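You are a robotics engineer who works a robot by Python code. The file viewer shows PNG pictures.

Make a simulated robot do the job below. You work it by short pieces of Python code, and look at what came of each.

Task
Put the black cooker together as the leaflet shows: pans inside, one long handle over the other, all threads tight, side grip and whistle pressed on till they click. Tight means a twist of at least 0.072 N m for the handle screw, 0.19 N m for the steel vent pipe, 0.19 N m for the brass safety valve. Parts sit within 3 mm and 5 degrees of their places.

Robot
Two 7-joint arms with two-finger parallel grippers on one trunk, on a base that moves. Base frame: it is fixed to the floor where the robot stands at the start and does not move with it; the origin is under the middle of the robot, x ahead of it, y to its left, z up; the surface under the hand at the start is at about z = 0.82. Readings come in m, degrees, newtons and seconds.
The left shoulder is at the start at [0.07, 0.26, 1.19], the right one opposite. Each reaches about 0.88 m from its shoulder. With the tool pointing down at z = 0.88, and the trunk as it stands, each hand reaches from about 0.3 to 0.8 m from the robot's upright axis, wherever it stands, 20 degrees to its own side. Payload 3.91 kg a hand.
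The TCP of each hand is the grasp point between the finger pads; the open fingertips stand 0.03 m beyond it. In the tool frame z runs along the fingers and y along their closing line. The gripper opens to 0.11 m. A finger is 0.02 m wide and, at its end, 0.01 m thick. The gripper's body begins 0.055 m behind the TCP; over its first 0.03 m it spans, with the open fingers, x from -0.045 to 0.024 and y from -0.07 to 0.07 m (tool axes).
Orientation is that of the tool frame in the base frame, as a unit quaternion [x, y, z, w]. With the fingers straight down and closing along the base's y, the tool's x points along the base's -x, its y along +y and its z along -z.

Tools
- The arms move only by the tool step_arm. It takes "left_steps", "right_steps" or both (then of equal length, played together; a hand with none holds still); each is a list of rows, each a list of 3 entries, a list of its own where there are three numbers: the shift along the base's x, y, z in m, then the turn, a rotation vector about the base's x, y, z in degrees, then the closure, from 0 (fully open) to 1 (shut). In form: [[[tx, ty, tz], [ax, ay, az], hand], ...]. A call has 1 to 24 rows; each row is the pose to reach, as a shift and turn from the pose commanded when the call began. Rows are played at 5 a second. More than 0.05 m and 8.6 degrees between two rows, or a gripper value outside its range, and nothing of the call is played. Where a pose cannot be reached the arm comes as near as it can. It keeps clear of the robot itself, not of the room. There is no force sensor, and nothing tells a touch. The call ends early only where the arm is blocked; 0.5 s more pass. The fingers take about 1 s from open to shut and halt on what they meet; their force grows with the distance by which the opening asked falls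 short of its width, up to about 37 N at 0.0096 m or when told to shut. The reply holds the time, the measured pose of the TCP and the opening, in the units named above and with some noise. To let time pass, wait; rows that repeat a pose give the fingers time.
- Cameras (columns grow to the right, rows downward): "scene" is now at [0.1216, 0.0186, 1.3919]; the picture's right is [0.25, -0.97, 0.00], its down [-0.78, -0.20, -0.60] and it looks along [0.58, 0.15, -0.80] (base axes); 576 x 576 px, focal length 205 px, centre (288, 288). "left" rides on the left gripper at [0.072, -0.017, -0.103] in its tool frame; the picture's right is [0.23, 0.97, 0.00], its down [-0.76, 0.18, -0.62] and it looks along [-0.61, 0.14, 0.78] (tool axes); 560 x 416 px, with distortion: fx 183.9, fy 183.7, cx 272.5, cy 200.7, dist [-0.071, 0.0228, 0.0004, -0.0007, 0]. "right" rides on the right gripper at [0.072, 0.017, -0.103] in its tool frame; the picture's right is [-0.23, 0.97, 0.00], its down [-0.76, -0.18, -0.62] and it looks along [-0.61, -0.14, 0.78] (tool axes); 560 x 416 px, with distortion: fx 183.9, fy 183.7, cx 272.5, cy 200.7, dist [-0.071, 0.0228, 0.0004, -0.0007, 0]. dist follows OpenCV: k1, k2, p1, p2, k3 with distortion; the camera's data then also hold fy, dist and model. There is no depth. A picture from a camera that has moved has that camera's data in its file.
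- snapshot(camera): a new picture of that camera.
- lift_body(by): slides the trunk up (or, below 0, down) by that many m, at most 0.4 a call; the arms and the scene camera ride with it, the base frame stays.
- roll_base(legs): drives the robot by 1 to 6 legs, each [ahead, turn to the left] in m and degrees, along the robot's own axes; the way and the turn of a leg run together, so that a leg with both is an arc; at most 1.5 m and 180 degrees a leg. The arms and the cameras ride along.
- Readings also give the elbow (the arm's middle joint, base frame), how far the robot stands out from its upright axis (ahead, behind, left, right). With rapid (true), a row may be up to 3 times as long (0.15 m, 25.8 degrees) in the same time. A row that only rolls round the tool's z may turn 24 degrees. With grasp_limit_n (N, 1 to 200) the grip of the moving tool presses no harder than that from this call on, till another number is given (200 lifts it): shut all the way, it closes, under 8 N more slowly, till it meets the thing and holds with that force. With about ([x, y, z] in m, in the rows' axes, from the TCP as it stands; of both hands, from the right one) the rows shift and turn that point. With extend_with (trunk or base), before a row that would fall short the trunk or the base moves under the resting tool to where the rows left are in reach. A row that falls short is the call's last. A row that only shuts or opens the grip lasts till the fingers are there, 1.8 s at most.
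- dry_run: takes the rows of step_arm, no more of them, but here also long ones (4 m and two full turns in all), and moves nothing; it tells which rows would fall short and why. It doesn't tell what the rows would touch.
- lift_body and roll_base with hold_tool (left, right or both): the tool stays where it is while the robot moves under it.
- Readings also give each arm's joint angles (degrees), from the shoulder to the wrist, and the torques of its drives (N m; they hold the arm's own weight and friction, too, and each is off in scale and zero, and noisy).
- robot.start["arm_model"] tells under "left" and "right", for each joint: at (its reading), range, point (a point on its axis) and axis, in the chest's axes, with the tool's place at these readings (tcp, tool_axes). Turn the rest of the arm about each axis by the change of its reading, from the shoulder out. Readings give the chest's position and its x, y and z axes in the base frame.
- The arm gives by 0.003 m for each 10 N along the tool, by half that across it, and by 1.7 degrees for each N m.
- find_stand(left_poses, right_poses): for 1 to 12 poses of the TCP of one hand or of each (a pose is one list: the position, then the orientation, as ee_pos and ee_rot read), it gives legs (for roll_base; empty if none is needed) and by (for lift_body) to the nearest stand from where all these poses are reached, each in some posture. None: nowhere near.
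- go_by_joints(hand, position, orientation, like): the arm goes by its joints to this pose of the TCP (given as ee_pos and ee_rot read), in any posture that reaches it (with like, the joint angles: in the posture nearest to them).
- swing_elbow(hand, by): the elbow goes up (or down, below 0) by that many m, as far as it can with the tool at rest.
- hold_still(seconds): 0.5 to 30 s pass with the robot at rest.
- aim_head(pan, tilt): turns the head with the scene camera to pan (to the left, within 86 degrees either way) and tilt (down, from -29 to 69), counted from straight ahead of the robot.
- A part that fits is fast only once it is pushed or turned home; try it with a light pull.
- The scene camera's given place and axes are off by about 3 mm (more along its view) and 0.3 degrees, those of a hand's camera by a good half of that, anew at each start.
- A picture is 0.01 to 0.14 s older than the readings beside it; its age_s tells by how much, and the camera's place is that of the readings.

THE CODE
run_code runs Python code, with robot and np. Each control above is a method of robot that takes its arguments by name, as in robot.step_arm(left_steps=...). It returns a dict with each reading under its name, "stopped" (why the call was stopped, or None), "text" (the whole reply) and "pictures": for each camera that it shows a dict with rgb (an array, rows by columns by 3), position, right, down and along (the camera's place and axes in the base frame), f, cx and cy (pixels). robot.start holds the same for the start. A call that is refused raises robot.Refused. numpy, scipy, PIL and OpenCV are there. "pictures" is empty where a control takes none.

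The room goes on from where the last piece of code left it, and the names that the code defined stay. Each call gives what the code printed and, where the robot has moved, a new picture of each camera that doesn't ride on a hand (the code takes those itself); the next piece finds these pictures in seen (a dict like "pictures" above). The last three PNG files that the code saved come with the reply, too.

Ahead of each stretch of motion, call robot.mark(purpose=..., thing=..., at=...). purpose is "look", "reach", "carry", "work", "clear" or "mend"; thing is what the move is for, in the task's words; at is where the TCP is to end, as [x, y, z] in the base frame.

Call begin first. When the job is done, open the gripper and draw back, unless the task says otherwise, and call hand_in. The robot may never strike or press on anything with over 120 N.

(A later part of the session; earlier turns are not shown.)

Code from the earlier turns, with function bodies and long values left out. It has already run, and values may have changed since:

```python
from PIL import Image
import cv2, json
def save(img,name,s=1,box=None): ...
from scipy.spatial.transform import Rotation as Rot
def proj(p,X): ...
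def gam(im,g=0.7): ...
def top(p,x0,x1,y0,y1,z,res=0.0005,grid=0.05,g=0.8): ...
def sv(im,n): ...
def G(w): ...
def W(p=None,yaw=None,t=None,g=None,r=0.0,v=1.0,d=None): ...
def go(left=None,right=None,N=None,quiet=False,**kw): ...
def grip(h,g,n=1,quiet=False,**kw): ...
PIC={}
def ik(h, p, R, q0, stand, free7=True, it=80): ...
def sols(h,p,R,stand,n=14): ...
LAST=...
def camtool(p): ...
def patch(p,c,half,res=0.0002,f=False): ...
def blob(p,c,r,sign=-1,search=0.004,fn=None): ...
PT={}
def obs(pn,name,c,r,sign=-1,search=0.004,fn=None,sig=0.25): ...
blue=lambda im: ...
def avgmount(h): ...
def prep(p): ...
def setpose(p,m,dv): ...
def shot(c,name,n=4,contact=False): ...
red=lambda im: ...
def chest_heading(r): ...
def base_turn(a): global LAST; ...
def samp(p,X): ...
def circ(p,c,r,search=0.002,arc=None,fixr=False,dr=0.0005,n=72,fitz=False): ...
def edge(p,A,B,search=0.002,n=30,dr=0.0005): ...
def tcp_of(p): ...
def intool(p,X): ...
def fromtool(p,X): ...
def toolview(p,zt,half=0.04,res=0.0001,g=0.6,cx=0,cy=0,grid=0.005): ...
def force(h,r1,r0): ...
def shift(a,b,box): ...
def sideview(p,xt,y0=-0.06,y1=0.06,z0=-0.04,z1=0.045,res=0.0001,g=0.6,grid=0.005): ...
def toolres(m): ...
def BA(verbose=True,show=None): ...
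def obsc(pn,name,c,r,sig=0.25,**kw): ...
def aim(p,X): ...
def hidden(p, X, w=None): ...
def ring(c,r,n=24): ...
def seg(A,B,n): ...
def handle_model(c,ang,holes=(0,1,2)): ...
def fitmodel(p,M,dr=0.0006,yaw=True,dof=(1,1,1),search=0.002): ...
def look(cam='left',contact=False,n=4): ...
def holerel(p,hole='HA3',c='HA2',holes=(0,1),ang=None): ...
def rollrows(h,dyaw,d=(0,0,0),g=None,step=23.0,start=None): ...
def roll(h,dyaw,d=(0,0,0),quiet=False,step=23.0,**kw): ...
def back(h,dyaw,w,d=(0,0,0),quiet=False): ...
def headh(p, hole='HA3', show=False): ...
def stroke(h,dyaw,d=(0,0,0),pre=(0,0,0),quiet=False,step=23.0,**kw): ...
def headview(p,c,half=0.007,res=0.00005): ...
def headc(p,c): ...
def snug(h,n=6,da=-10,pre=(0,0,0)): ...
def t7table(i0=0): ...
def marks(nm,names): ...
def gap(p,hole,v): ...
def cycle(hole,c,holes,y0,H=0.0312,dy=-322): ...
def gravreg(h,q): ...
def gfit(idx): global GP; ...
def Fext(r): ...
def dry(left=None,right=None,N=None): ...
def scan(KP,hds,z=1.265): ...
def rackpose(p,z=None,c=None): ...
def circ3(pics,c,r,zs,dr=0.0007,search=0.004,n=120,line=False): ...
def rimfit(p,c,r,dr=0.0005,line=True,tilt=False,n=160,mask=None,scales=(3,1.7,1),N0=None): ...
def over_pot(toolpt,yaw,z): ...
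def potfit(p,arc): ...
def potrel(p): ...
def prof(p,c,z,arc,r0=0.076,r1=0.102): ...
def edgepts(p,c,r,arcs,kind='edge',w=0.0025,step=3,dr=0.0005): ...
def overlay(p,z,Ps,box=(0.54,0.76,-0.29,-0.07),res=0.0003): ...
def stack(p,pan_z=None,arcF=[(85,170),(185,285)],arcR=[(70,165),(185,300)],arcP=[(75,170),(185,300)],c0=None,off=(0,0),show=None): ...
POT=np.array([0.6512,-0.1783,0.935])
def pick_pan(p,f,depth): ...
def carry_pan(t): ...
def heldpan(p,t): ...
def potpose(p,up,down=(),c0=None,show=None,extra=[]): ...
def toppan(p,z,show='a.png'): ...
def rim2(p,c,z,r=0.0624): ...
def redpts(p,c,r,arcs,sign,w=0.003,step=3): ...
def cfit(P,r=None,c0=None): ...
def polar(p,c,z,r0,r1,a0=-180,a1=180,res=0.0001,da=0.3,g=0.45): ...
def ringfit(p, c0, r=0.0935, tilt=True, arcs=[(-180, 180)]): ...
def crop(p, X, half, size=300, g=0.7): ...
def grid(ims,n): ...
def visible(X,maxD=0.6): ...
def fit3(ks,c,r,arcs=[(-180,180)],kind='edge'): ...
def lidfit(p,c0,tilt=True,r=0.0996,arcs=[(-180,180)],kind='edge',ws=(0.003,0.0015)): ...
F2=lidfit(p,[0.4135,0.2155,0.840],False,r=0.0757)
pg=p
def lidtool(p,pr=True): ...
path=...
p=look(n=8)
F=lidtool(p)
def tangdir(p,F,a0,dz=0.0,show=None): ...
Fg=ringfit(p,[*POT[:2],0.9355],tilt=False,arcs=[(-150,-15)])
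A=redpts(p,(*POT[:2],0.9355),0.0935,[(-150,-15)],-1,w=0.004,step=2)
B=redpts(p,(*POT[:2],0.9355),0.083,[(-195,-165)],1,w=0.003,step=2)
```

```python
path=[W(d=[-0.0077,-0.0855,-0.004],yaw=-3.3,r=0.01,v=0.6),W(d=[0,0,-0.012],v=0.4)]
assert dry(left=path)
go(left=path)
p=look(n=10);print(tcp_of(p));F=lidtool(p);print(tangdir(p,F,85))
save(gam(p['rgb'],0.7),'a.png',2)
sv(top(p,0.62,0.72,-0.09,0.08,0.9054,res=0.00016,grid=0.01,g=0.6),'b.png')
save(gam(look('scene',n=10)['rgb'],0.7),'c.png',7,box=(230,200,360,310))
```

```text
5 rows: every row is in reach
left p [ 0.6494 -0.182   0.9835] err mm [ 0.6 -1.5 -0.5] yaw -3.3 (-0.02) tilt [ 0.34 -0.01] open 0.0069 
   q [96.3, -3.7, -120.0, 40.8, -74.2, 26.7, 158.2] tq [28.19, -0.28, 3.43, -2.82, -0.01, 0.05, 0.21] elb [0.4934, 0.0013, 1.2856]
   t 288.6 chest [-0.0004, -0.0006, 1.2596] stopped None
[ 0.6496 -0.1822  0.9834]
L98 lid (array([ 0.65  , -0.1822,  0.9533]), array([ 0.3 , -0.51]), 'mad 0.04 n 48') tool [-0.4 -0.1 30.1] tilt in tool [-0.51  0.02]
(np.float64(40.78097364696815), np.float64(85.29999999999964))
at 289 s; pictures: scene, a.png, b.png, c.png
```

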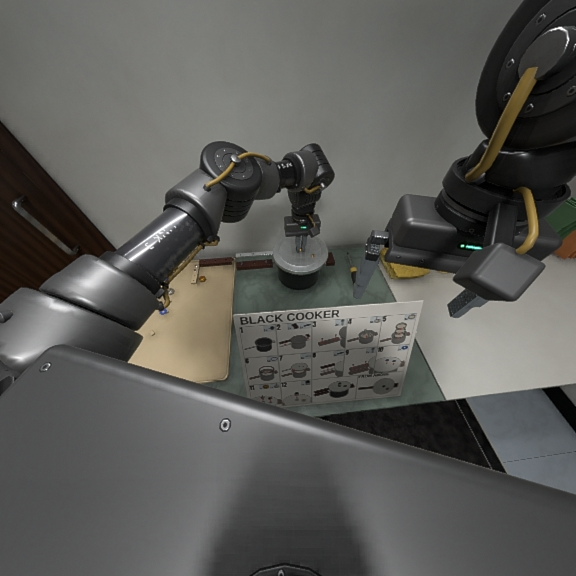

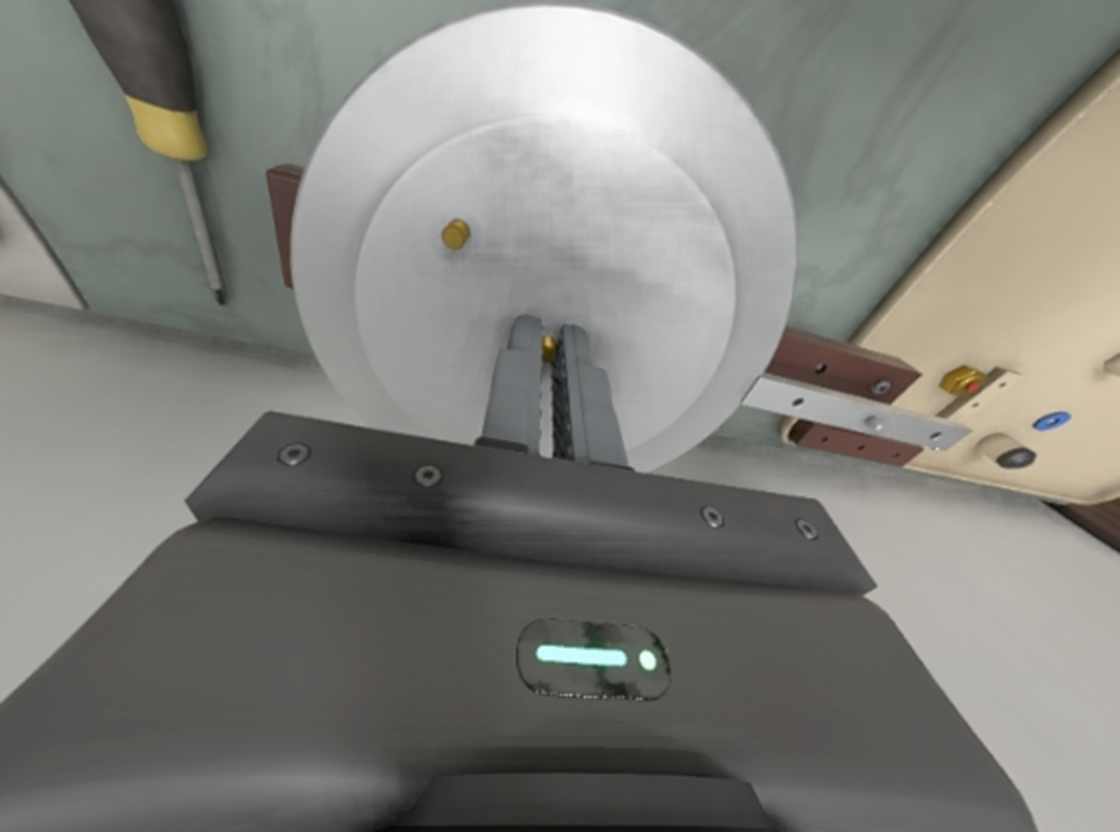

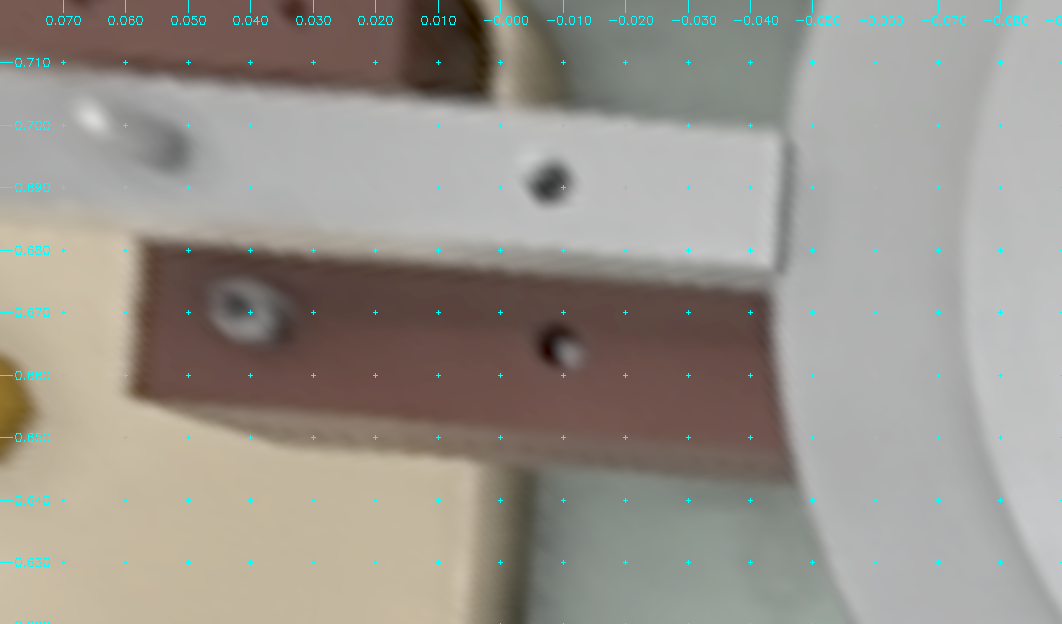

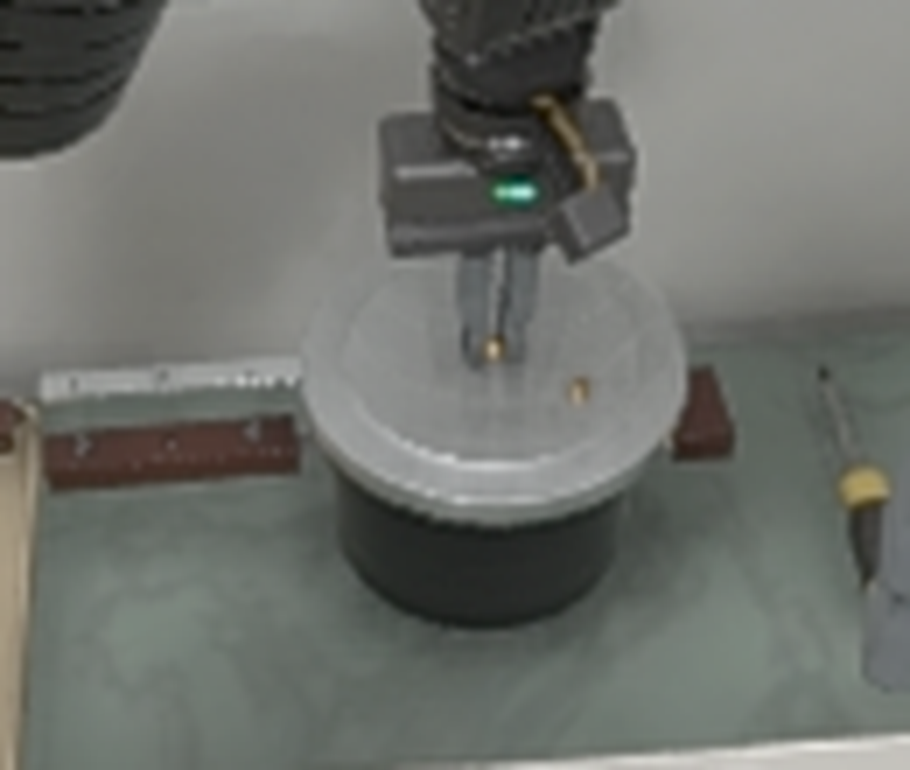

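```python
ims=[]
for k in ('L97','L98','L86'):
    im=top(PIC[k],0.59,0.69,-0.33,-0.27,0.9054,res=0.00015,grid=0.01,g=0.6);ims.append(im)
sv(np.hstack(ims),'a.png')
q=PIC['L98']
for z in (0.9044,0.9054,0.9064):
    X,r,s=circ(q,[0.6645,-0.0095,z],0.0036,search=0.003,fixr=True);E=edge(q,[0.658,0.0583,z],[0.678,0.0566,z],search=0.004,n=15);S=edge(q,[0.6535+0.0015,0.04,z],[0.649+0.0015,-0.03,z],search=0.003)
    print(z,np.round(X,4),np.round((E[0]+E[1])/2,4),np.round(S[0],4),np.round(S[1],4),S[2])
for k in ('L86','L93','L91'):
    q=PIC[k];z=0.9054
    X,r,s=circ(q,[0.6655,-0.0095,z],0.0036,search=0.003,fixr=True);E=edge(q,[0.658,0.0583,z],[0.678,0.0566,z],search=0.004,n=15);S=edge(q,[0.6535+0.0015,0.04,z],[0.649+0.0015,-0.03,z],search=0.003)
    print(k,np.round(X,4),np.round((E[0]+E[1])/2,4),np.round(S[0],4),np.round(S[1],4),S[2])
```

```text
0.9044 [ 0.6651 -0.0085  0.9044] [0.6682 0.0599 0.9044] [0.6551 0.04   0.9044] [ 0.6494 -0.0299  0.9044] -94.68295916014466
0.9054 [ 0.6646 -0.0095  0.9054] [0.6681 0.0585 0.9054] [0.6547 0.04   0.9054] [ 0.6491 -0.0299  0.9054] -94.61958828747134
0.9064 [ 0.6641 -0.0106  0.9064] [0.668  0.0571 0.9064] [0.6544 0.04   0.9064] [ 0.6488 -0.0299  0.9064] -94.57250798319731
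L86 [ 0.6655 -0.0091  0.9054] [0.6681 0.0585 0.9054] [0.6559 0.0399 0.9054] [ 0.6502 -0.03    0.9054] -94.66988014912378
L93 [ 0.666  -0.0097  0.9054] [0.668  0.0571 0.9054] [0.6564 0.0399 0.9054] [ 0.651  -0.03    0.9054] -94.42245074083664
L91 [ 0.666  -0.008   0.9054] [0.6682 0.0594 0.9054] [0.6563 0.0399 0.9054] [ 0.6508 -0.03    0.9054] -94.50534760320156
at 289 s; pictures: a.png
```

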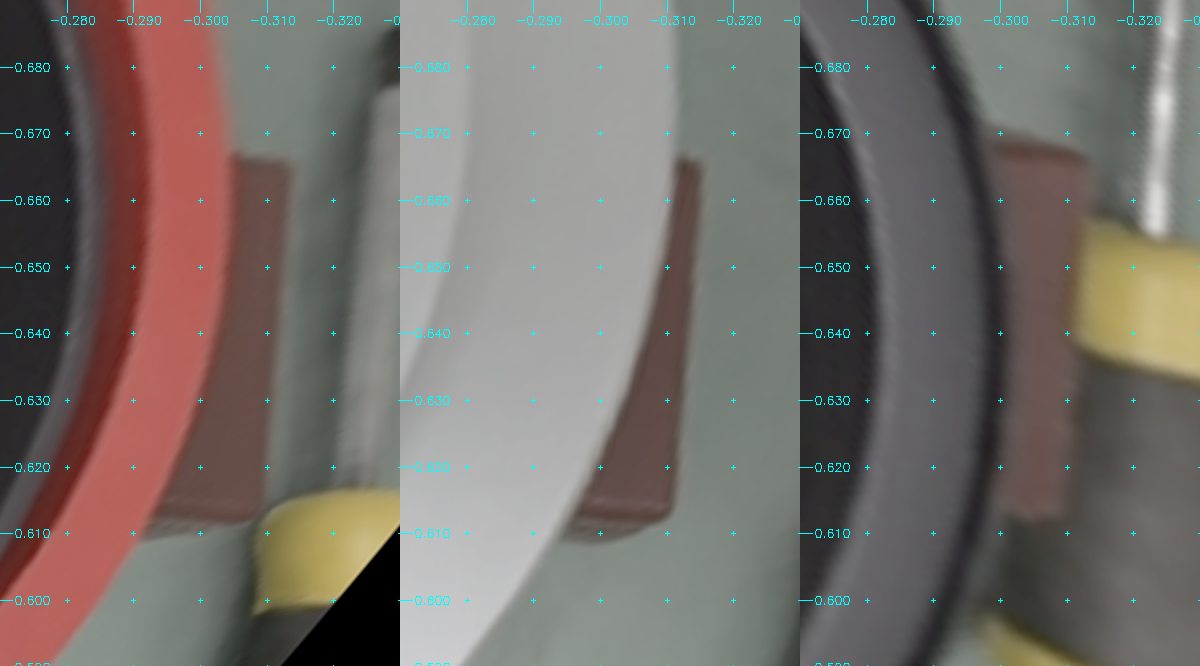

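```python
def lidoff(p):
    F=lidtool(p);out=[]
    for z in (0.9044,0.9054,0.9064,0.9074):
        X,r,s=circ(p,[0.6645,-0.0095,z],0.0036,search=0.004,fixr=True);Gp=edge(p,[0.64,-0.3125,z],[0.62,-0.311,z],search=0.0028,n=12)
        out.append((z,X[0]-0.0143,X[1]-0.1690,Gp[0][1]+0.1327))
    out=np.array(out);d=out[:,2]-out[:,3];k=np.polyfit(d,out[:,0],1);z=k[1];x=np.polyval(np.polyfit(out[:,0],out[:,1],1),z);y=np.polyval(np.polyfit(out[:,0],out[:,2],1),z)
    print('   handle z %.4f pot (%.4f, %.4f)  pot-lid mm'%(z,x,y),np.round((np.array([x,y])-F[0][:2])*1e3,1),'lid top above handle %.1f'%((F[0][2]-z)*1e3));return np.array([x,y])-F[0][:2]
lidoff(p)
go(left=[W(d=[0,0.0022,-0.005],v=0.3)])
p=look(n=10);d=lidoff(p);print(Fext(LAST))
```

```text
L98 lid (array([ 0.65  , -0.1822,  0.9533]), array([ 0.3 , -0.51]), 'mad 0.04 n 48') tool [-0.4 -0.1 30.1] tilt in tool [-0.51  0.02]
   handle z 0.9067 pot (0.6497, -0.1798)  pot-lid mm [-0.3  2.3] lid top above handle 46.6
left p [ 0.6497 -0.1776  0.9781] err mm [ 0.9  0.7 -0.9] yaw -3.3 (-0.02) tilt [ 0.34 -0.01] open 0.0069 
   q [96.0, -2.7, -119.1, 42.3, -74.0, 25.3, 158.7] tq [27.12, -0.79, 3.9, -2.32, 0.03, 0.04, 0.23] elb [0.4924, 0.0055, 1.2822]
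   t 290.0 chest [-0.0001, -0.0004, 1.2596] stopped None
L100 lid (array([ 0.6504, -0.1777,  0.9482]), array([ 0.31, -0.44]), 'mad 0.05 n 48') tool [-0.4 -0.1 30.1] tilt in tool [-0.42  0.  ]
   handle z 0.9061 pot (0.6512, -0.1781)  pot-lid mm [ 0.7 -0.4] lid top above handle 42.1
(array([-0.1922,  0.2062,  3.2677]), np.float64(-0.005505023627528582))
at 290 s; pictures: scene
```

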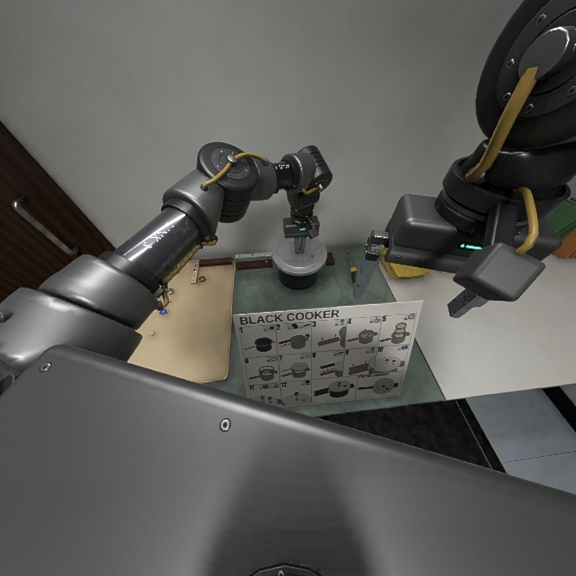

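```python
p0=p
go(left=[W(d=[0.0005,-0.0003,-0.0015],v=0.3),W(d=[0,0,-0.0055],v=0.2)])
p=look(n=10,contact=True);d=lidoff(p);print(Fext(LAST));print('stud shift',shift(p0,p,(217,106,239,128)),'tang',shift(p0,p,(388,194,410,208)))
```

```text
left p [ 0.6497 -0.1767  0.9709] err mm [ 0.4  1.9 -1.1] yaw -3.3 (-0.02) tilt [ 0.34 -0.01] open 0.0069 
   q [95.3, -2.7, -119.2, 41.9, -73.6, 25.1, 158.6] tq [24.64, -0.85, 3.42, -2.43, -0.28, 0.25, 0.28] elb [0.4996, 0.0071, 1.28]
   t 290.6 chest [-0.0003, -0.0006, 1.2597] stopped None
L101 lid (array([ 0.65  , -0.1769,  0.9413]), array([ 0.25, -0.29]), 'mad 0.05 n 47') tool [-0.3 -0.  29.9] tilt in tool [-0.31 -0.09]
   handle z 0.9053 pot (0.6516, -0.1773)  pot-lid mm [ 1.6 -0.5] lid top above handle 36.0
(array([-1.2891,  1.1542,  0.2699]), np.float64(0.04450830655746979))
stud shift [-0.35  0.44] tang [ 0.25 -0.28]
at 291 s; pictures: scene
```

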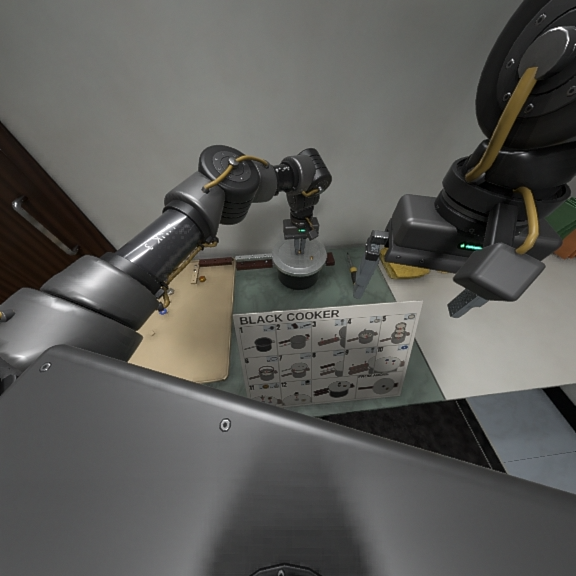

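```python
p0=p
robot.mark(purpose='work',thing='lid',at=[0.651,-0.178,0.968])
go(left=[W(d=[0.0009,-0.0004,-0.0035],v=0.2)])
p=look(n=10,contact=True);d=lidoff(p);print(Fext(LAST));print('stud shift',shift(p0,p,(217,106,239,128)),'tang',shift(p0,p,(388,194,410,208)),'handle',shift(p0,p,(400,172,450,192)))
print(tangdir(p,lidtool(p,False),85))
```

```text
left p [ 0.6496 -0.1766  0.9709] err mm [-0.6  2.4  2.4] yaw -3.3 (-0.02) tilt [ 0.23 -0.01] open 0.0069 
   q [95.1, -3.0, -119.6, 41.1, -73.5, 25.5, 158.2] tq [21.27, -0.96, 3.36, -1.21, 0.0, 0.14, 0.18] elb [0.4961, 0.0043, 1.2818]
   t 291.0 chest [-0.0009, 0.0002, 1.2589] stopped None
L102 lid (array([ 0.6499, -0.1768,  0.9412]), array([ 0.19, -0.34]), 'mad 0.05 n 46') tool [-0.2 -0.  29.9] tilt in tool [-0.32 -0.08]
   handle z 0.9055 pot (0.6514, -0.1773)  pot-lid mm [ 1.6 -0.4] lid top above handle 35.7
(array([-0.7679,  0.105 , -5.9676]), np.float64(-0.05548158252170604))
stud shift [-0.06 -0.  ] tang [0.05 0.04] handle [0.06 0.01]
(np.float64(37.61931601802472), np.float64(85.49999999999963))
at 291 s; pictures: scene
```

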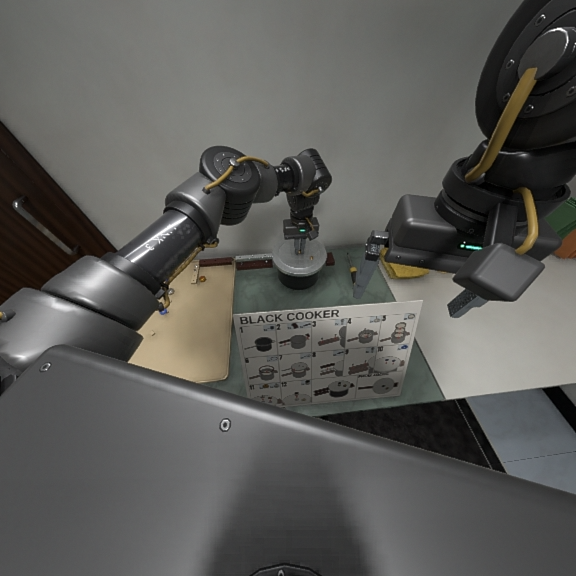

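```python
robot.mark(purpose='clear',thing='lid',at=[0.65,-0.178,1.0])
go(left=[W(d=[0,0,0.003],v=0.3)],quiet=True);grip('left',G(0.022),quiet=True)
go(left=[W(d=[0,0,0.03])])
p=look(n=10);print(tcp_of(p))
F=lidfit(p,[0.650,-0.177,0.9412],True,r=0.0757);print(F,tangdir(p,F,85));print(lidfit(p,[0.650,-0.177,0.938],True))
for z in (0.9044,0.9054,0.9064):
    X,r,s=circ(p,[0.6645,-0.0095,z],0.0036,search=0.004,fixr=True);Gp=edge(p,[0.64,-0.3125,z],[0.62,-0.311,z],search=0.0028,n=12);print(z,X[0]-0.0143,X[1]-0.1690,Gp[0][1]+0.1327)
print(visible(PT['hB2'],0.33))
```

```text
left p [ 0.651  -0.1776  1.0012] err mm [ 0.8  1.4 -0.3] yaw -3.3 (-0.02) tilt [ 0.23 -0.01] open 0.022 
   q [97.9, -2.7, -118.4, 42.0, -76.2, 26.3, 157.6] tq [24.5, -0.86, 3.67, -2.37, 0.01, 0.13, 0.21] elb [0.4951, 0.0049, 1.2989]
   t 292.9 chest [0.0014, -0.0002, 1.2603] stopped None
[ 0.6508 -0.1783  1.0014]
(array([ 0.6513, -0.1783,  0.9427]), array([0.29, 0.92]), 'mad 0.04 n 51') (np.float64(39.45033586451927), np.float64(85.59999999999962))
(array([ 0.6513, -0.1776,  0.9407]), array([-0.62, -0.64]), 'mad 0.10 n 85')
0.9044 0.6519948354647647 -0.17799701054683173 -0.18032874210065528
0.9054 0.6515469418923481 -0.17891080407346813 -0.17977001653875038
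0.9064 0.6510990964758185 -0.1798288580416226 -0.17920638552096815
[('L9', np.float64(0.25), 55, -172), ('L10', np.float64(0.17), 44, -170), ('L11', np.float64(0.17), 44, -170), ('L12', np.float64(0.2), 59, 151), ('L13', np.float64(0.15), 48, 151), ('L14', np.float64(0.15), 48, 150), ('L21', np.float64(0.23), 40, 153), ('L24', np.float64(0.31), 46, -142), ('L25', np.float64(0.3), 42, -143), ('L26', np.float64(0.3), 41, -142), ('L27', np.float64(0.3), 41, -142), ('L29', np.float64(0.3), 41, -141), ('L31', np.float64(0.3), 40, -141), ('L33', np.float64(0.3), 41, -141), ('L35', np.float64(0.3), 40, -141), ('L37', np.float64(0.3), 40, -141), ('L39', np.float64(0.3), 40, -141), ('L40', np.float64(0.24), 53, -158), ('L42', np.float64(0.3), 40, -141), ('L43', np.float64(0.21), 44, 151), ('L44', np.float64(0.2), 39, 151)]
at 293 s; pictures: scene
```

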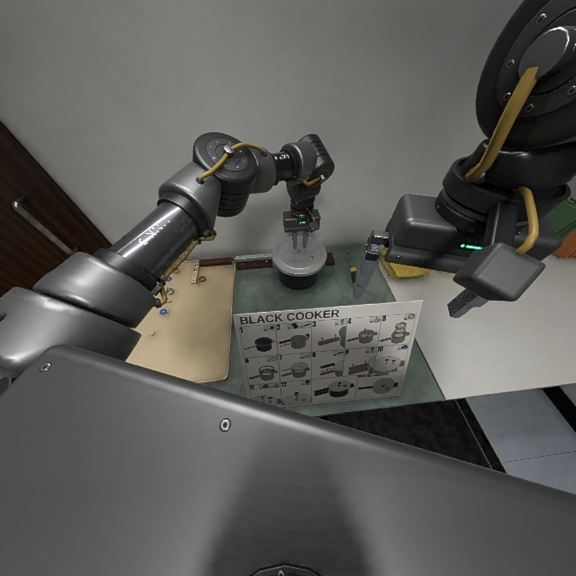

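```python
LID=np.array([0.6513,-0.1785,0.9415])
sv(np.hstack([top(PIC[k],0.66,0.83,0.06,0.27,z,res=0.00035,grid=0.02,g=0.6) for k,z in (('L12',0.8455),('L13',0.8455))]),'a.png')
sv(grid([crop(PIC[k],[0.775,0.16,0.835],0.10,500,g=0.6) for k in ('L12','L43','L9','L40')],2),'b.png')
pS=look('scene',n=10);im=gam(pS['rgb'],0.7);S=6;box=(240,110,360,280);im=np.array(Image.fromarray(im).crop(box).resize((120*S,170*S),Image.LANCZOS))
T=tcp_of(p)
for h in np.arange(0.055,0.36,0.05):
    for dy in (-0.07,0,0.07):
        uv=(proj(pS,T+[0,dy,h])[0]-box[:2]+0.5)*S;cv2.circle(im,tuple(int(v) for v in uv),3,(255,0,0),-1)
sv(im,'c.png')
```

```text
at 293 s; pictures: a.png, b.png, c.png
```

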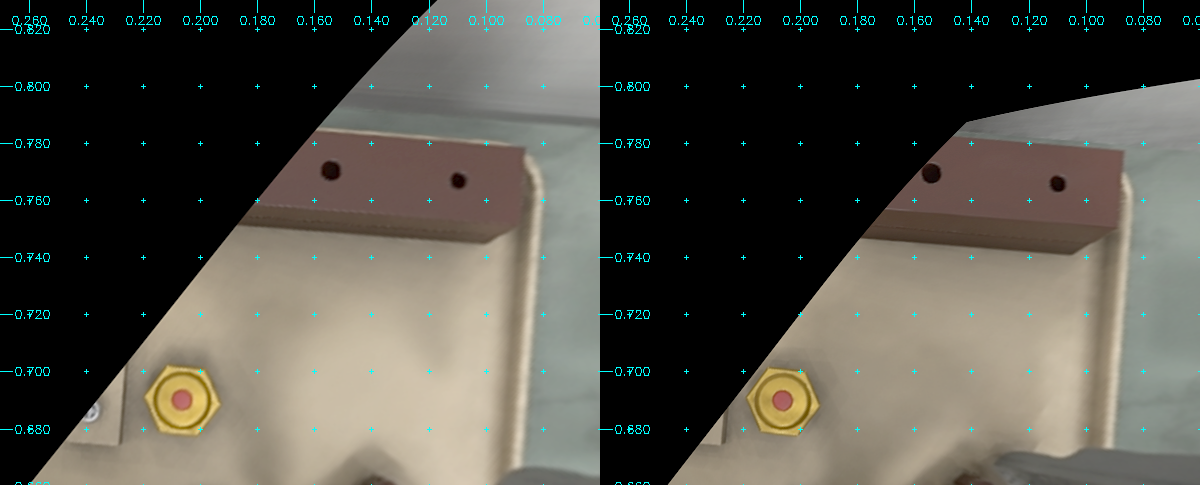

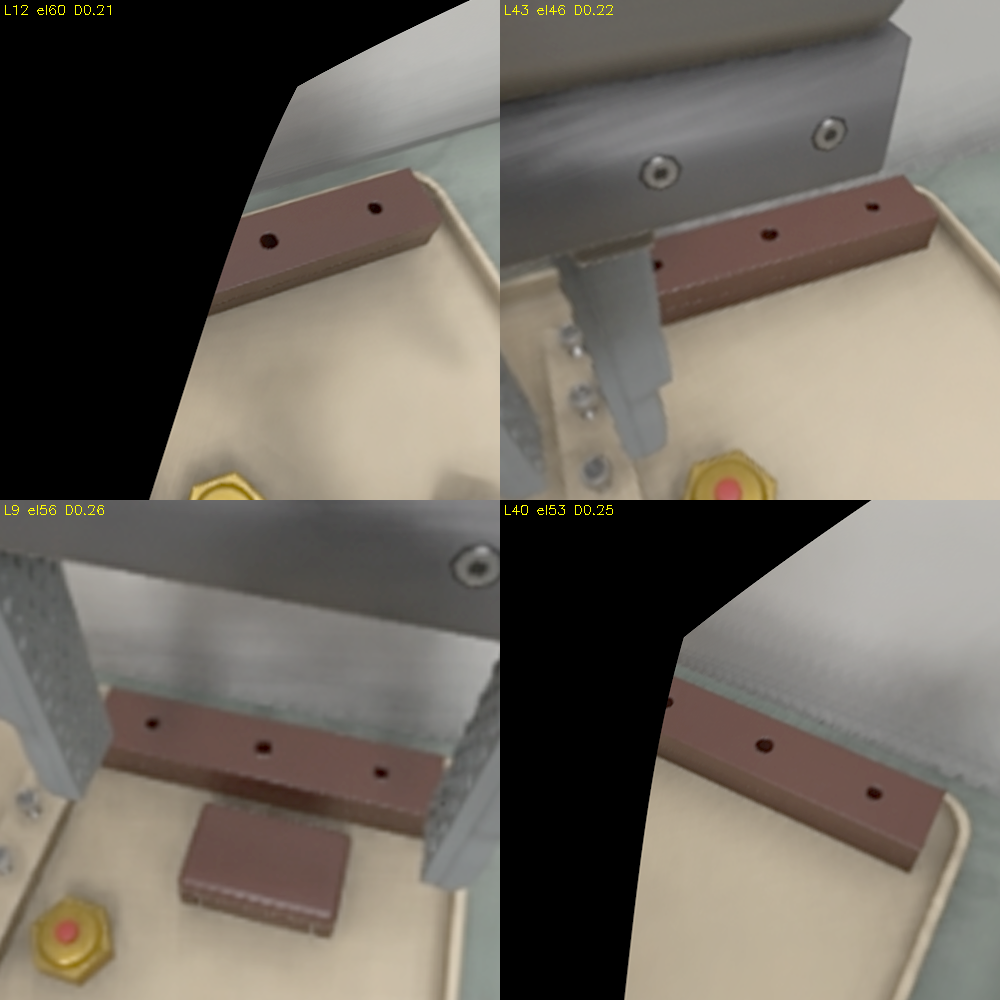

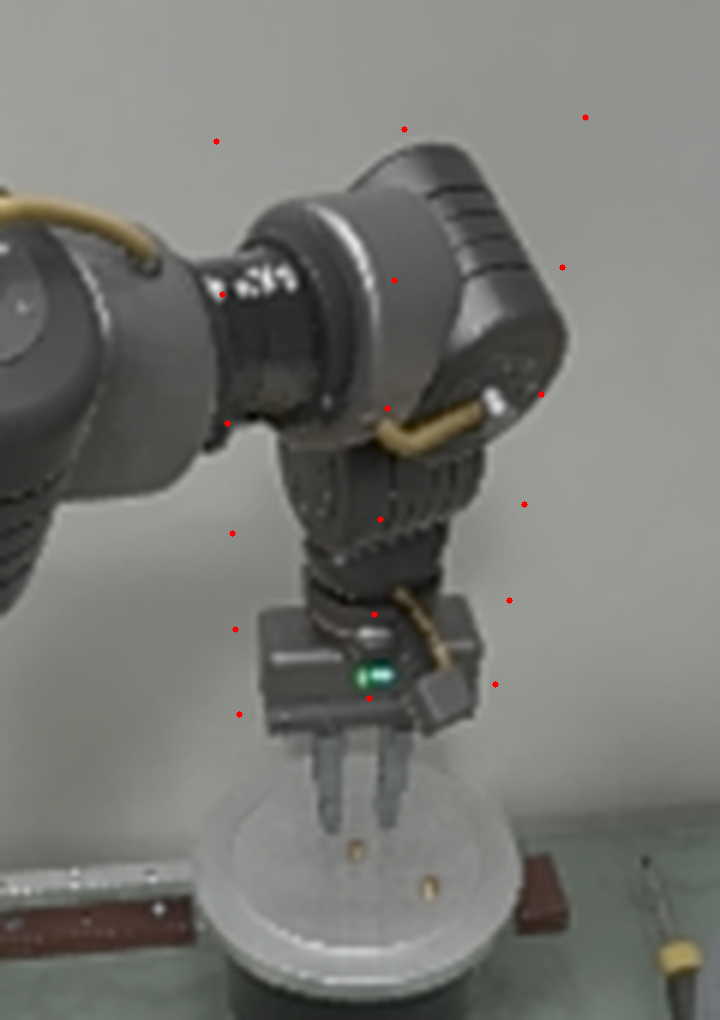

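```python
U=np.array([np.cos(np.radians(-4.7)),np.sin(np.radians(-4.7)),0]);Vv=np.cross([0,0,1],U)
HB=np.array([0.7708,0.1539,0.8455])
Ph=HB+U*(-0.046)+[-0.001,0,0];Ph[2]=0.895
path=[W(p=[0.66,-0.02,1.005],yaw=-60,g=G(0.07),r=0.06),W(p=[0.715,0.155,0.95],yaw=-94.7,g=0.0,t=-4*Vv,r=0.035),W(p=Ph,v=0.7)]
assert dry(left=path)
robot.mark(purpose='reach',thing='second long handle',at=[0.731,0.157,0.862])
go(left=path)
p=look(n=10);print(p['name'],tcp_of(p));save(gam(p['rgb'],0.7),'a.png',2)
sv(top(p,0.65,0.84,0.06,0.27,0.8455,res=0.0002,grid=0.02,g=0.6),'b.png')
pS=look('scene',n=10);save(gam(pS['rgb'],0.7),'c.png',5,box=(130,110,330,310))
```

```text
15 rows: every row is in reach
left p [0.7272 0.1579 0.8948] err mm [ 3.2  0.2 -0.2] yaw -94.7 (-0.00) tilt [-0.59 -4.44] open 0.1096 
   q [94.7, 42.5, -125.2, 73.2, -57.2, 8.8, 53.7] tq [20.07, -2.78, 5.28, -1.44, 0.26, 0.09, 0.21] elb [0.5448, 0.2948, 1.2671]
   t 297.0 chest [-0.0001, 0.0007, 1.2589] stopped None
L105 [0.7268 0.1573 0.8947]
at 297 s; pictures: scene, a.png, b.png, c.png
```

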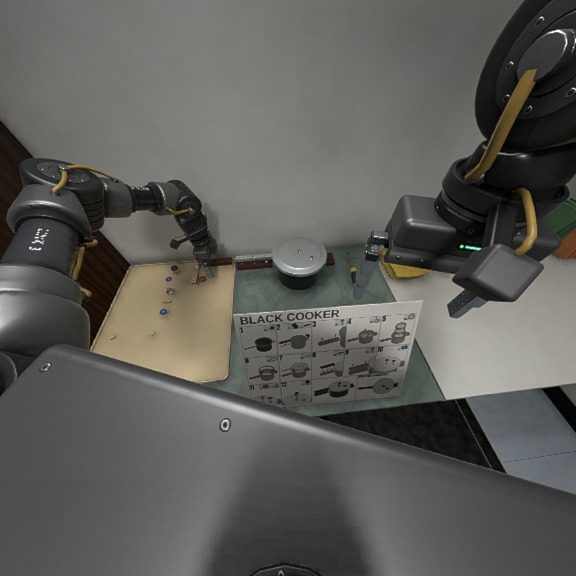

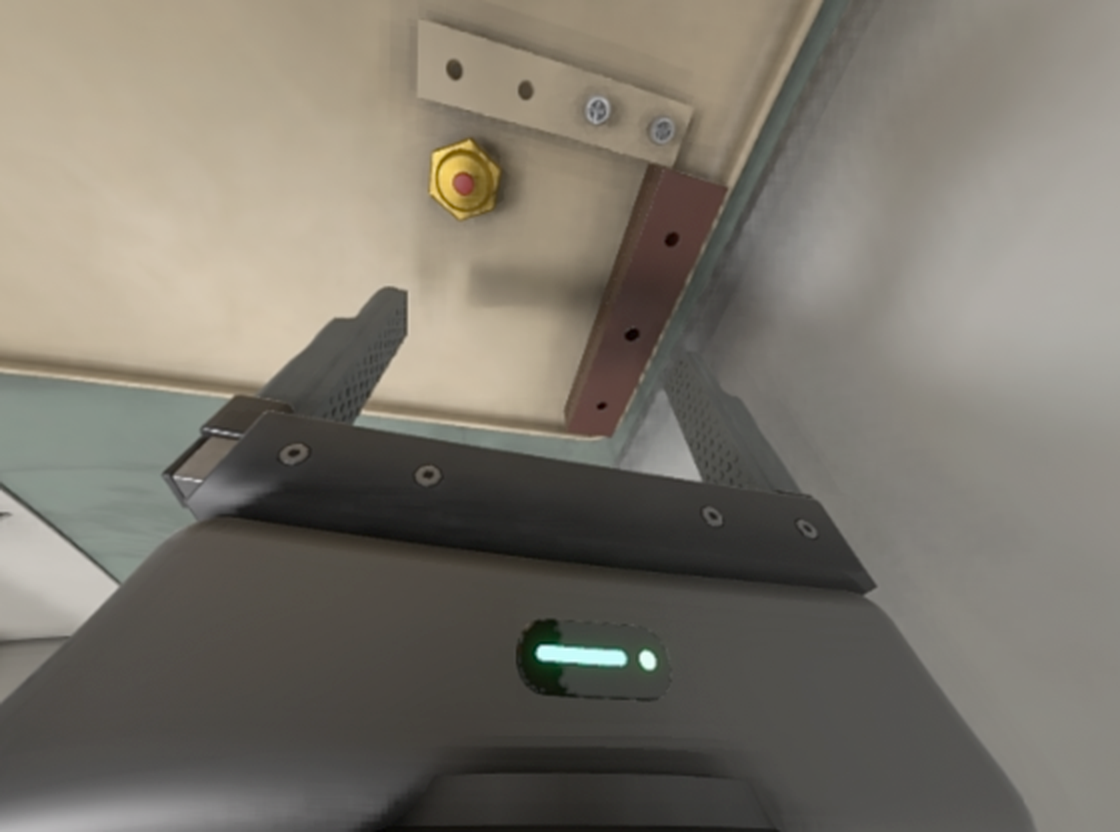

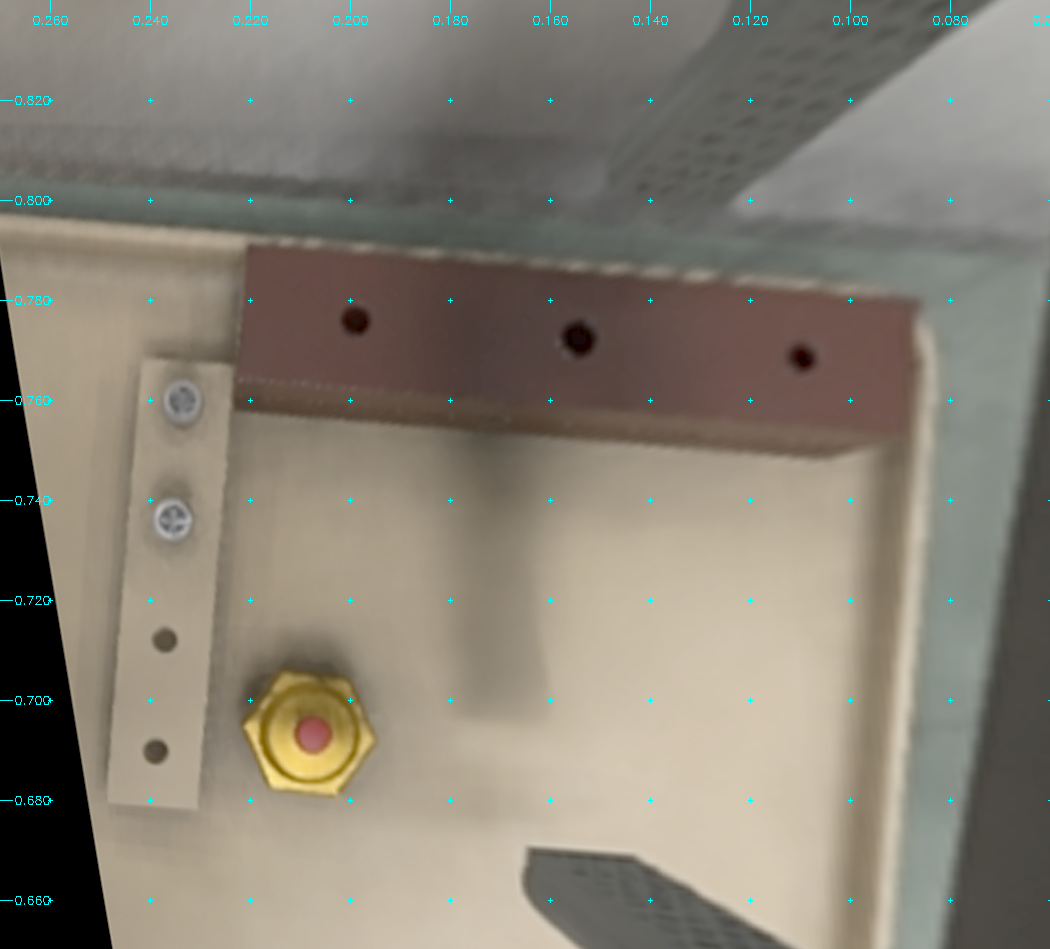

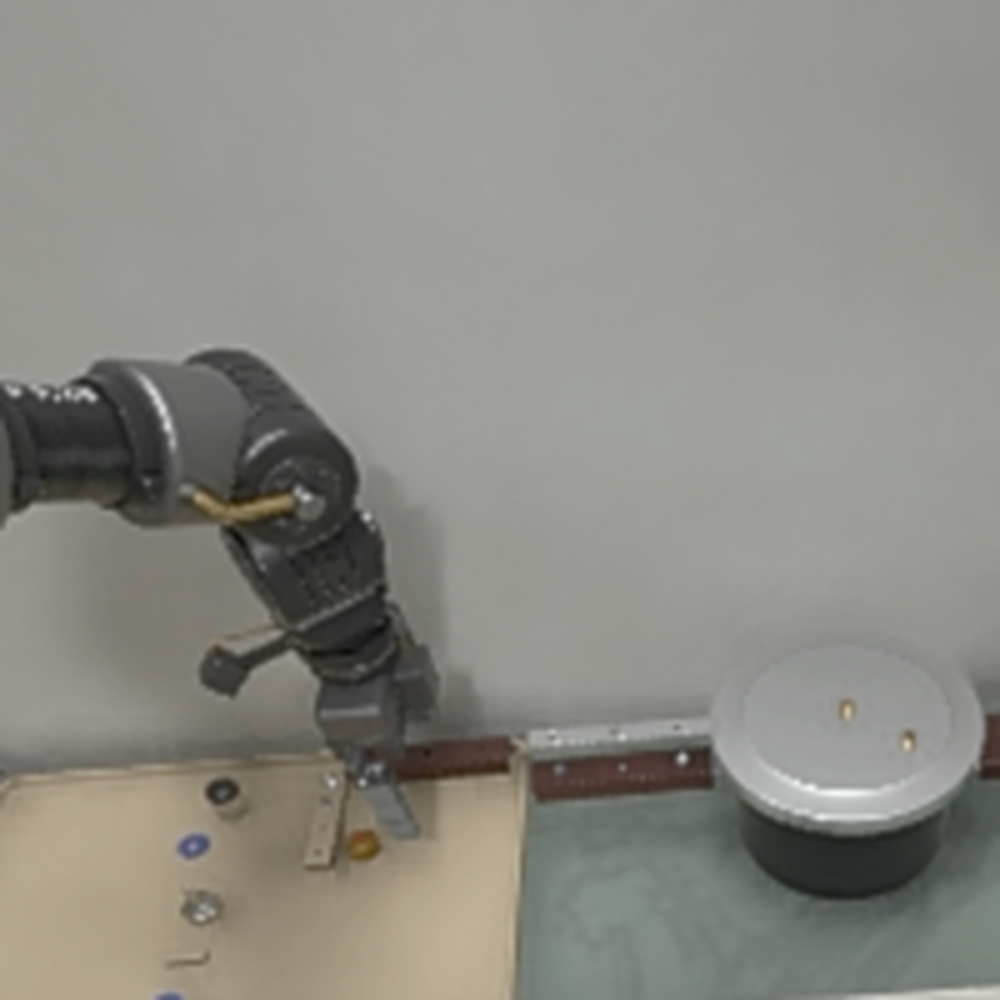

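```python
HBp=np.array([0.7723,0.1543,0.8450])
X=HBp+U*(-0.0398);X[2]=0.8632;c=aim(p,X);print(c)
go(left=[W(p=[c[0],c[1],0.886],r=0.006,v=0.5),W(p=c,v=0.4)])
print(Fext(LAST))
p=look(n=8,contact=True);print(p['name'],tcp_of(p));save(gam(p['rgb'],0.7),'a.png',2)
T,dy,s,n=fitmodel(p,handle_model(HBp,85.3,(0,1,2)),search=0.003);Xh=T(HBp);print(Xh,dy,s,n,'tool',np.round(intool(p,Xh)*1e3,1))
for nm,tp in (('far tip',[0,0.055,0.03]),('near outer',[0,-0.065,0.03])):
    Y=fromtool(p,tp)-Xh;print(nm,'s %.1f  z below top %.1f'%(Y@U*1e3,-Y[2]*1e3))
```

```text
[0.7298 0.1579 0.8635]
left p [0.7334 0.157  0.8644] err mm [ 3.6 -0.9  0.9] yaw -94.7 (-0.00) tilt [-0.59 -4.44] open 0.1096 
   q [90.4, 40.6, -125.2, 68.2, -54.3, 9.3, 52.0] tq [20.99, -1.32, 4.84, -1.62, 0.25, 0.0, 0.23] elb [0.5463, 0.2817, 1.2445]
   t 298.1 chest [-0.0003, 0.0004, 1.2589] stopped None
(array([ 0.2138, -0.2625, -0.7244]), np.float64(-0.0026610472872730384))
L107 [0.7328 0.1568 0.8645]
[0.7721 0.1534 0.8448] 0.039228810720144815 2.4606131622111795 240 tool [-0.1 37.8 22.7]
far tip s 17.7  z below top 6.0
near outer s -102.0  z below top 15.2
at 298 s; pictures: scene, a.png
```

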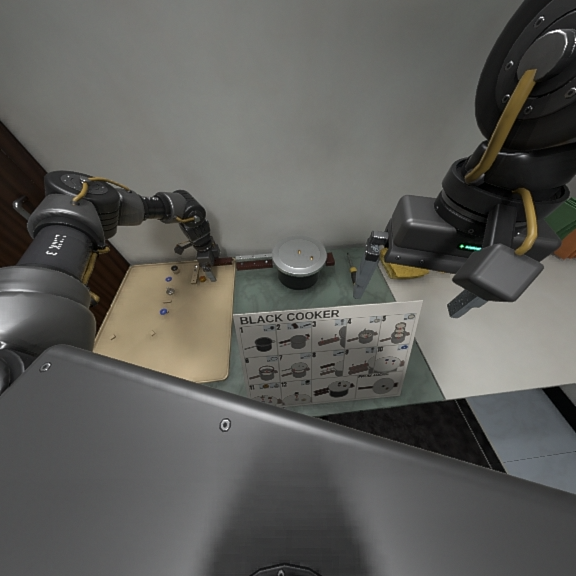

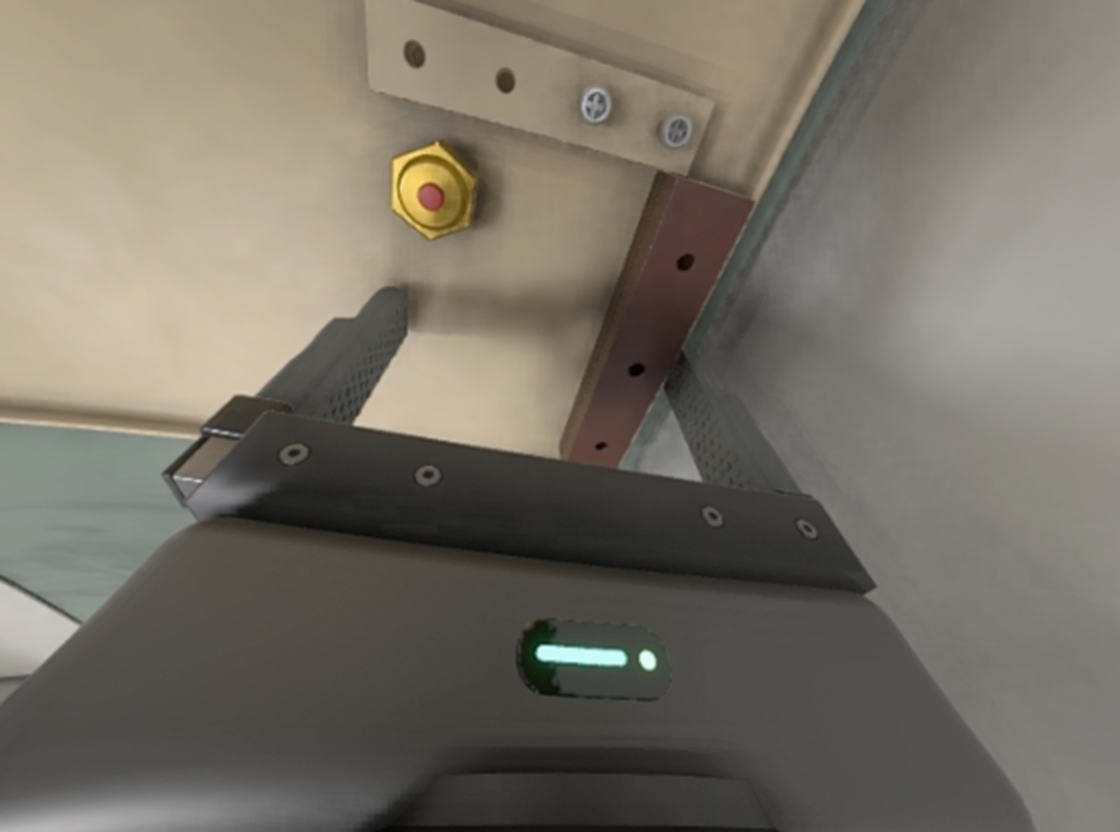

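```python
path=[W(d=-U*0.003-Vv*0.001+[0,0,-0.002],t=-3*Vv,g=G(0.085)),W(d=-U*0.006-Vv*0.002+[0,0,-0.0038],t=0.3*Vv,g=G(0.036))]
go(left=path,N=11,quiet=True);print(Fext(LAST),LAST['left_opening'])
p=look(n=4,contact=True)
H2=HBp-U*0.046-Vv*0.003
T,dy,s,n=fitmodel(p,handle_model(H2,85.3,(0,1,2)),search=0.005);Xh=T(H2);print(Xh,dy,s,n,'tool',np.round(intool(p,Xh)*1e3,1))
if s>2.2 and abs(intool(p,Xh)[1])<0.006:
    grip('left',1.0);print(Fext(LAST))
    p=look(n=8,contact=True);H2=fromtool(p,[0,0,0.0135])
    T,dy,s,n=fitmodel(p,handle_model(H2,85.3,(0,1,2)),search=0.003);Xh=T(H2);print(Xh,dy,s,n,'tool',np.round(intool(p,Xh)*1e3,1))
save(gam(p['rgb'],0.7),'a.png',2)
```

```text
(array([-0.285 ,  0.0946, -0.6458]), np.float64(-0.09557231942608935)) 0.036
[0.7254 0.1584 0.8456] 0.4733454400233551 2.6975763478036203 206 tool [ 2.6  2.9 10.8]
left p [0.7226 0.1561 0.8559] err mm [ 2.   0.4 -1.8] yaw -94.6 (0.08) tilt [-0.08  0.08] open 0.0273 
   q [89.4, 38.9, -125.3, 65.0, -56.5, 14.0, 50.8] tq [21.12, -1.38, 4.94, -1.71, 0.13, 0.09, 0.19] elb [0.5478, 0.2704, 1.239]
   t 301.0 chest [-0.0001, 0.0004, 1.2589] stopped None
(array([-0.0049, -0.3568, -0.425 ]), np.float64(-0.045650045166213904))
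[0.7221 0.1587 0.8455] -0.32276631866385447 2.4360565192113133 192 tool [ 2.6 -0.2 10.7]
at 301 s; pictures: scene, a.png
```

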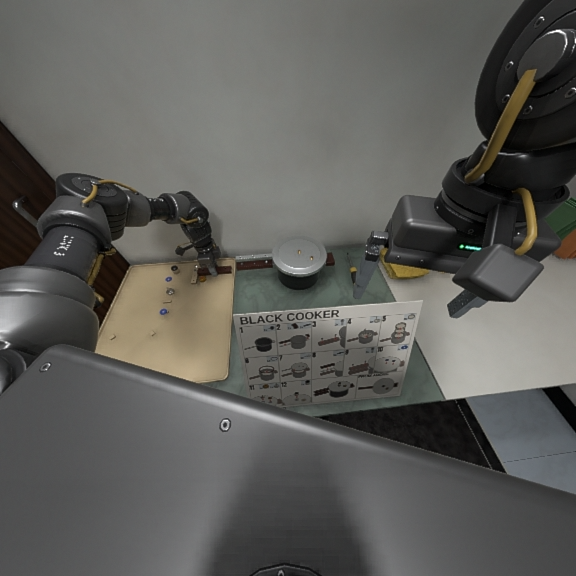

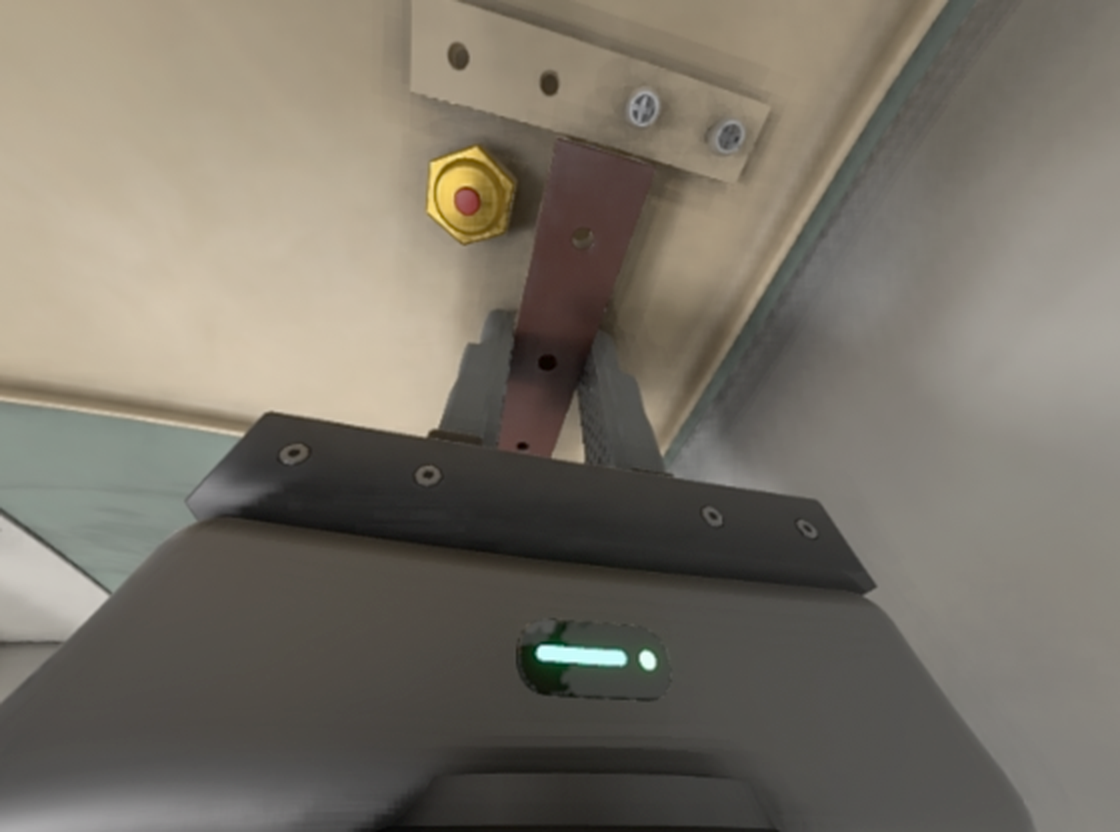

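```python
PB=p;HBt=intool(p,Xh)
PT['s3']=circ(p,[0.7345,0.236,0.8455],0.004,search=0.003)[0];PT['s4']=circ(p,[0.7585,0.234,0.8455],0.004,search=0.003)[0];print(PT['s3'],PT['s4'],tcp_of(p))
LAng=85.5;uL=np.array([np.cos(np.radians(LAng)),np.sin(np.radians(LAng)),0]);nL=-np.cross([0,0,1],uL)
pin=LID+uL*0.170
Ph=pin+nL*0.033-uL*0.0026-[0.0012,0.0005,0];Ph[2]=0.988
path=[W(d=[0,-0.002,0.05],r=0.02,v=0.7),W(p=[0.707,0.135,0.995],r=0.05),W(p=Ph,yaw=-94.2,v=0.8)]
assert dry(left=path)
robot.mark(purpose='carry',thing='second long handle',at=[float(pin[0]),float(pin[1]-0.0026),0.9606])
go(left=path)
p=look(n=10);print(p['name'],tcp_of(p));save(gam(p['rgb'],0.7),'a.png',2)
print('handle shift',shift(PB,p,(280,108,304,130)))
sv(top(p,0.62,0.74,-0.09,0.08,0.9415,res=0.00015,grid=0.01,g=0.7),'b.png')
```

```text
[0.7346 0.2357 0.8455] [0.7582 0.2338 0.8455] [0.7222 0.1562 0.8563]
9 rows: every row is in reach
left p [ 0.6989 -0.0142  0.9873] err mm [ 2.8  0.5 -0.7] yaw -94.1 (0.07) tilt [-0.08  0.08] open 0.0273 
   q [100.7, 22.5, -118.3, 65.9, -71.7, 18.9, 65.0] tq [24.37, -1.65, 5.87, -1.58, 0.17, 0.01, 0.19] elb [0.5474, 0.1634, 1.3102]
   t 303.4 chest [0.0002, 0.0007, 1.2566] stopped None
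L110 [ 0.6986 -0.0146  0.9872]
Traceback (most recent call last):
  File "code133", line 11, in <module>
    print('handle shift',shift(PB,p,(280,108,304,130)))
                         ~~~~~^^^^^^^^^^^^^^^^^^^^^^^^
  File "code34", line 6, in shift
    M=np.eye(2,3,dtype=np.float32);cc,M=cv2.findTransformECC(A,B,M,cv2.MOTION_TRANSLATION,(3,100,1e-6),None,1);return np.round(M[:,2],2)
                                        ~~~~~~~~~~~~~~~~~~~~^^^^^^^^^^^^^^^^^^^^^^^^^^^^^^^^^^^^^^^^^^^^^^^^^^
cv2.error: OpenCV(4.12.0) /io/opencv/modules/video/src/ecc.cpp:589: error: (-7:Iterations do not converge) The algorithm stopped before its convergence. The correlation is going to be minimized. Images may be uncorrelated or non-overlapped in function 'findTransformECC'
at 303 s; pictures: scene, a.png
```

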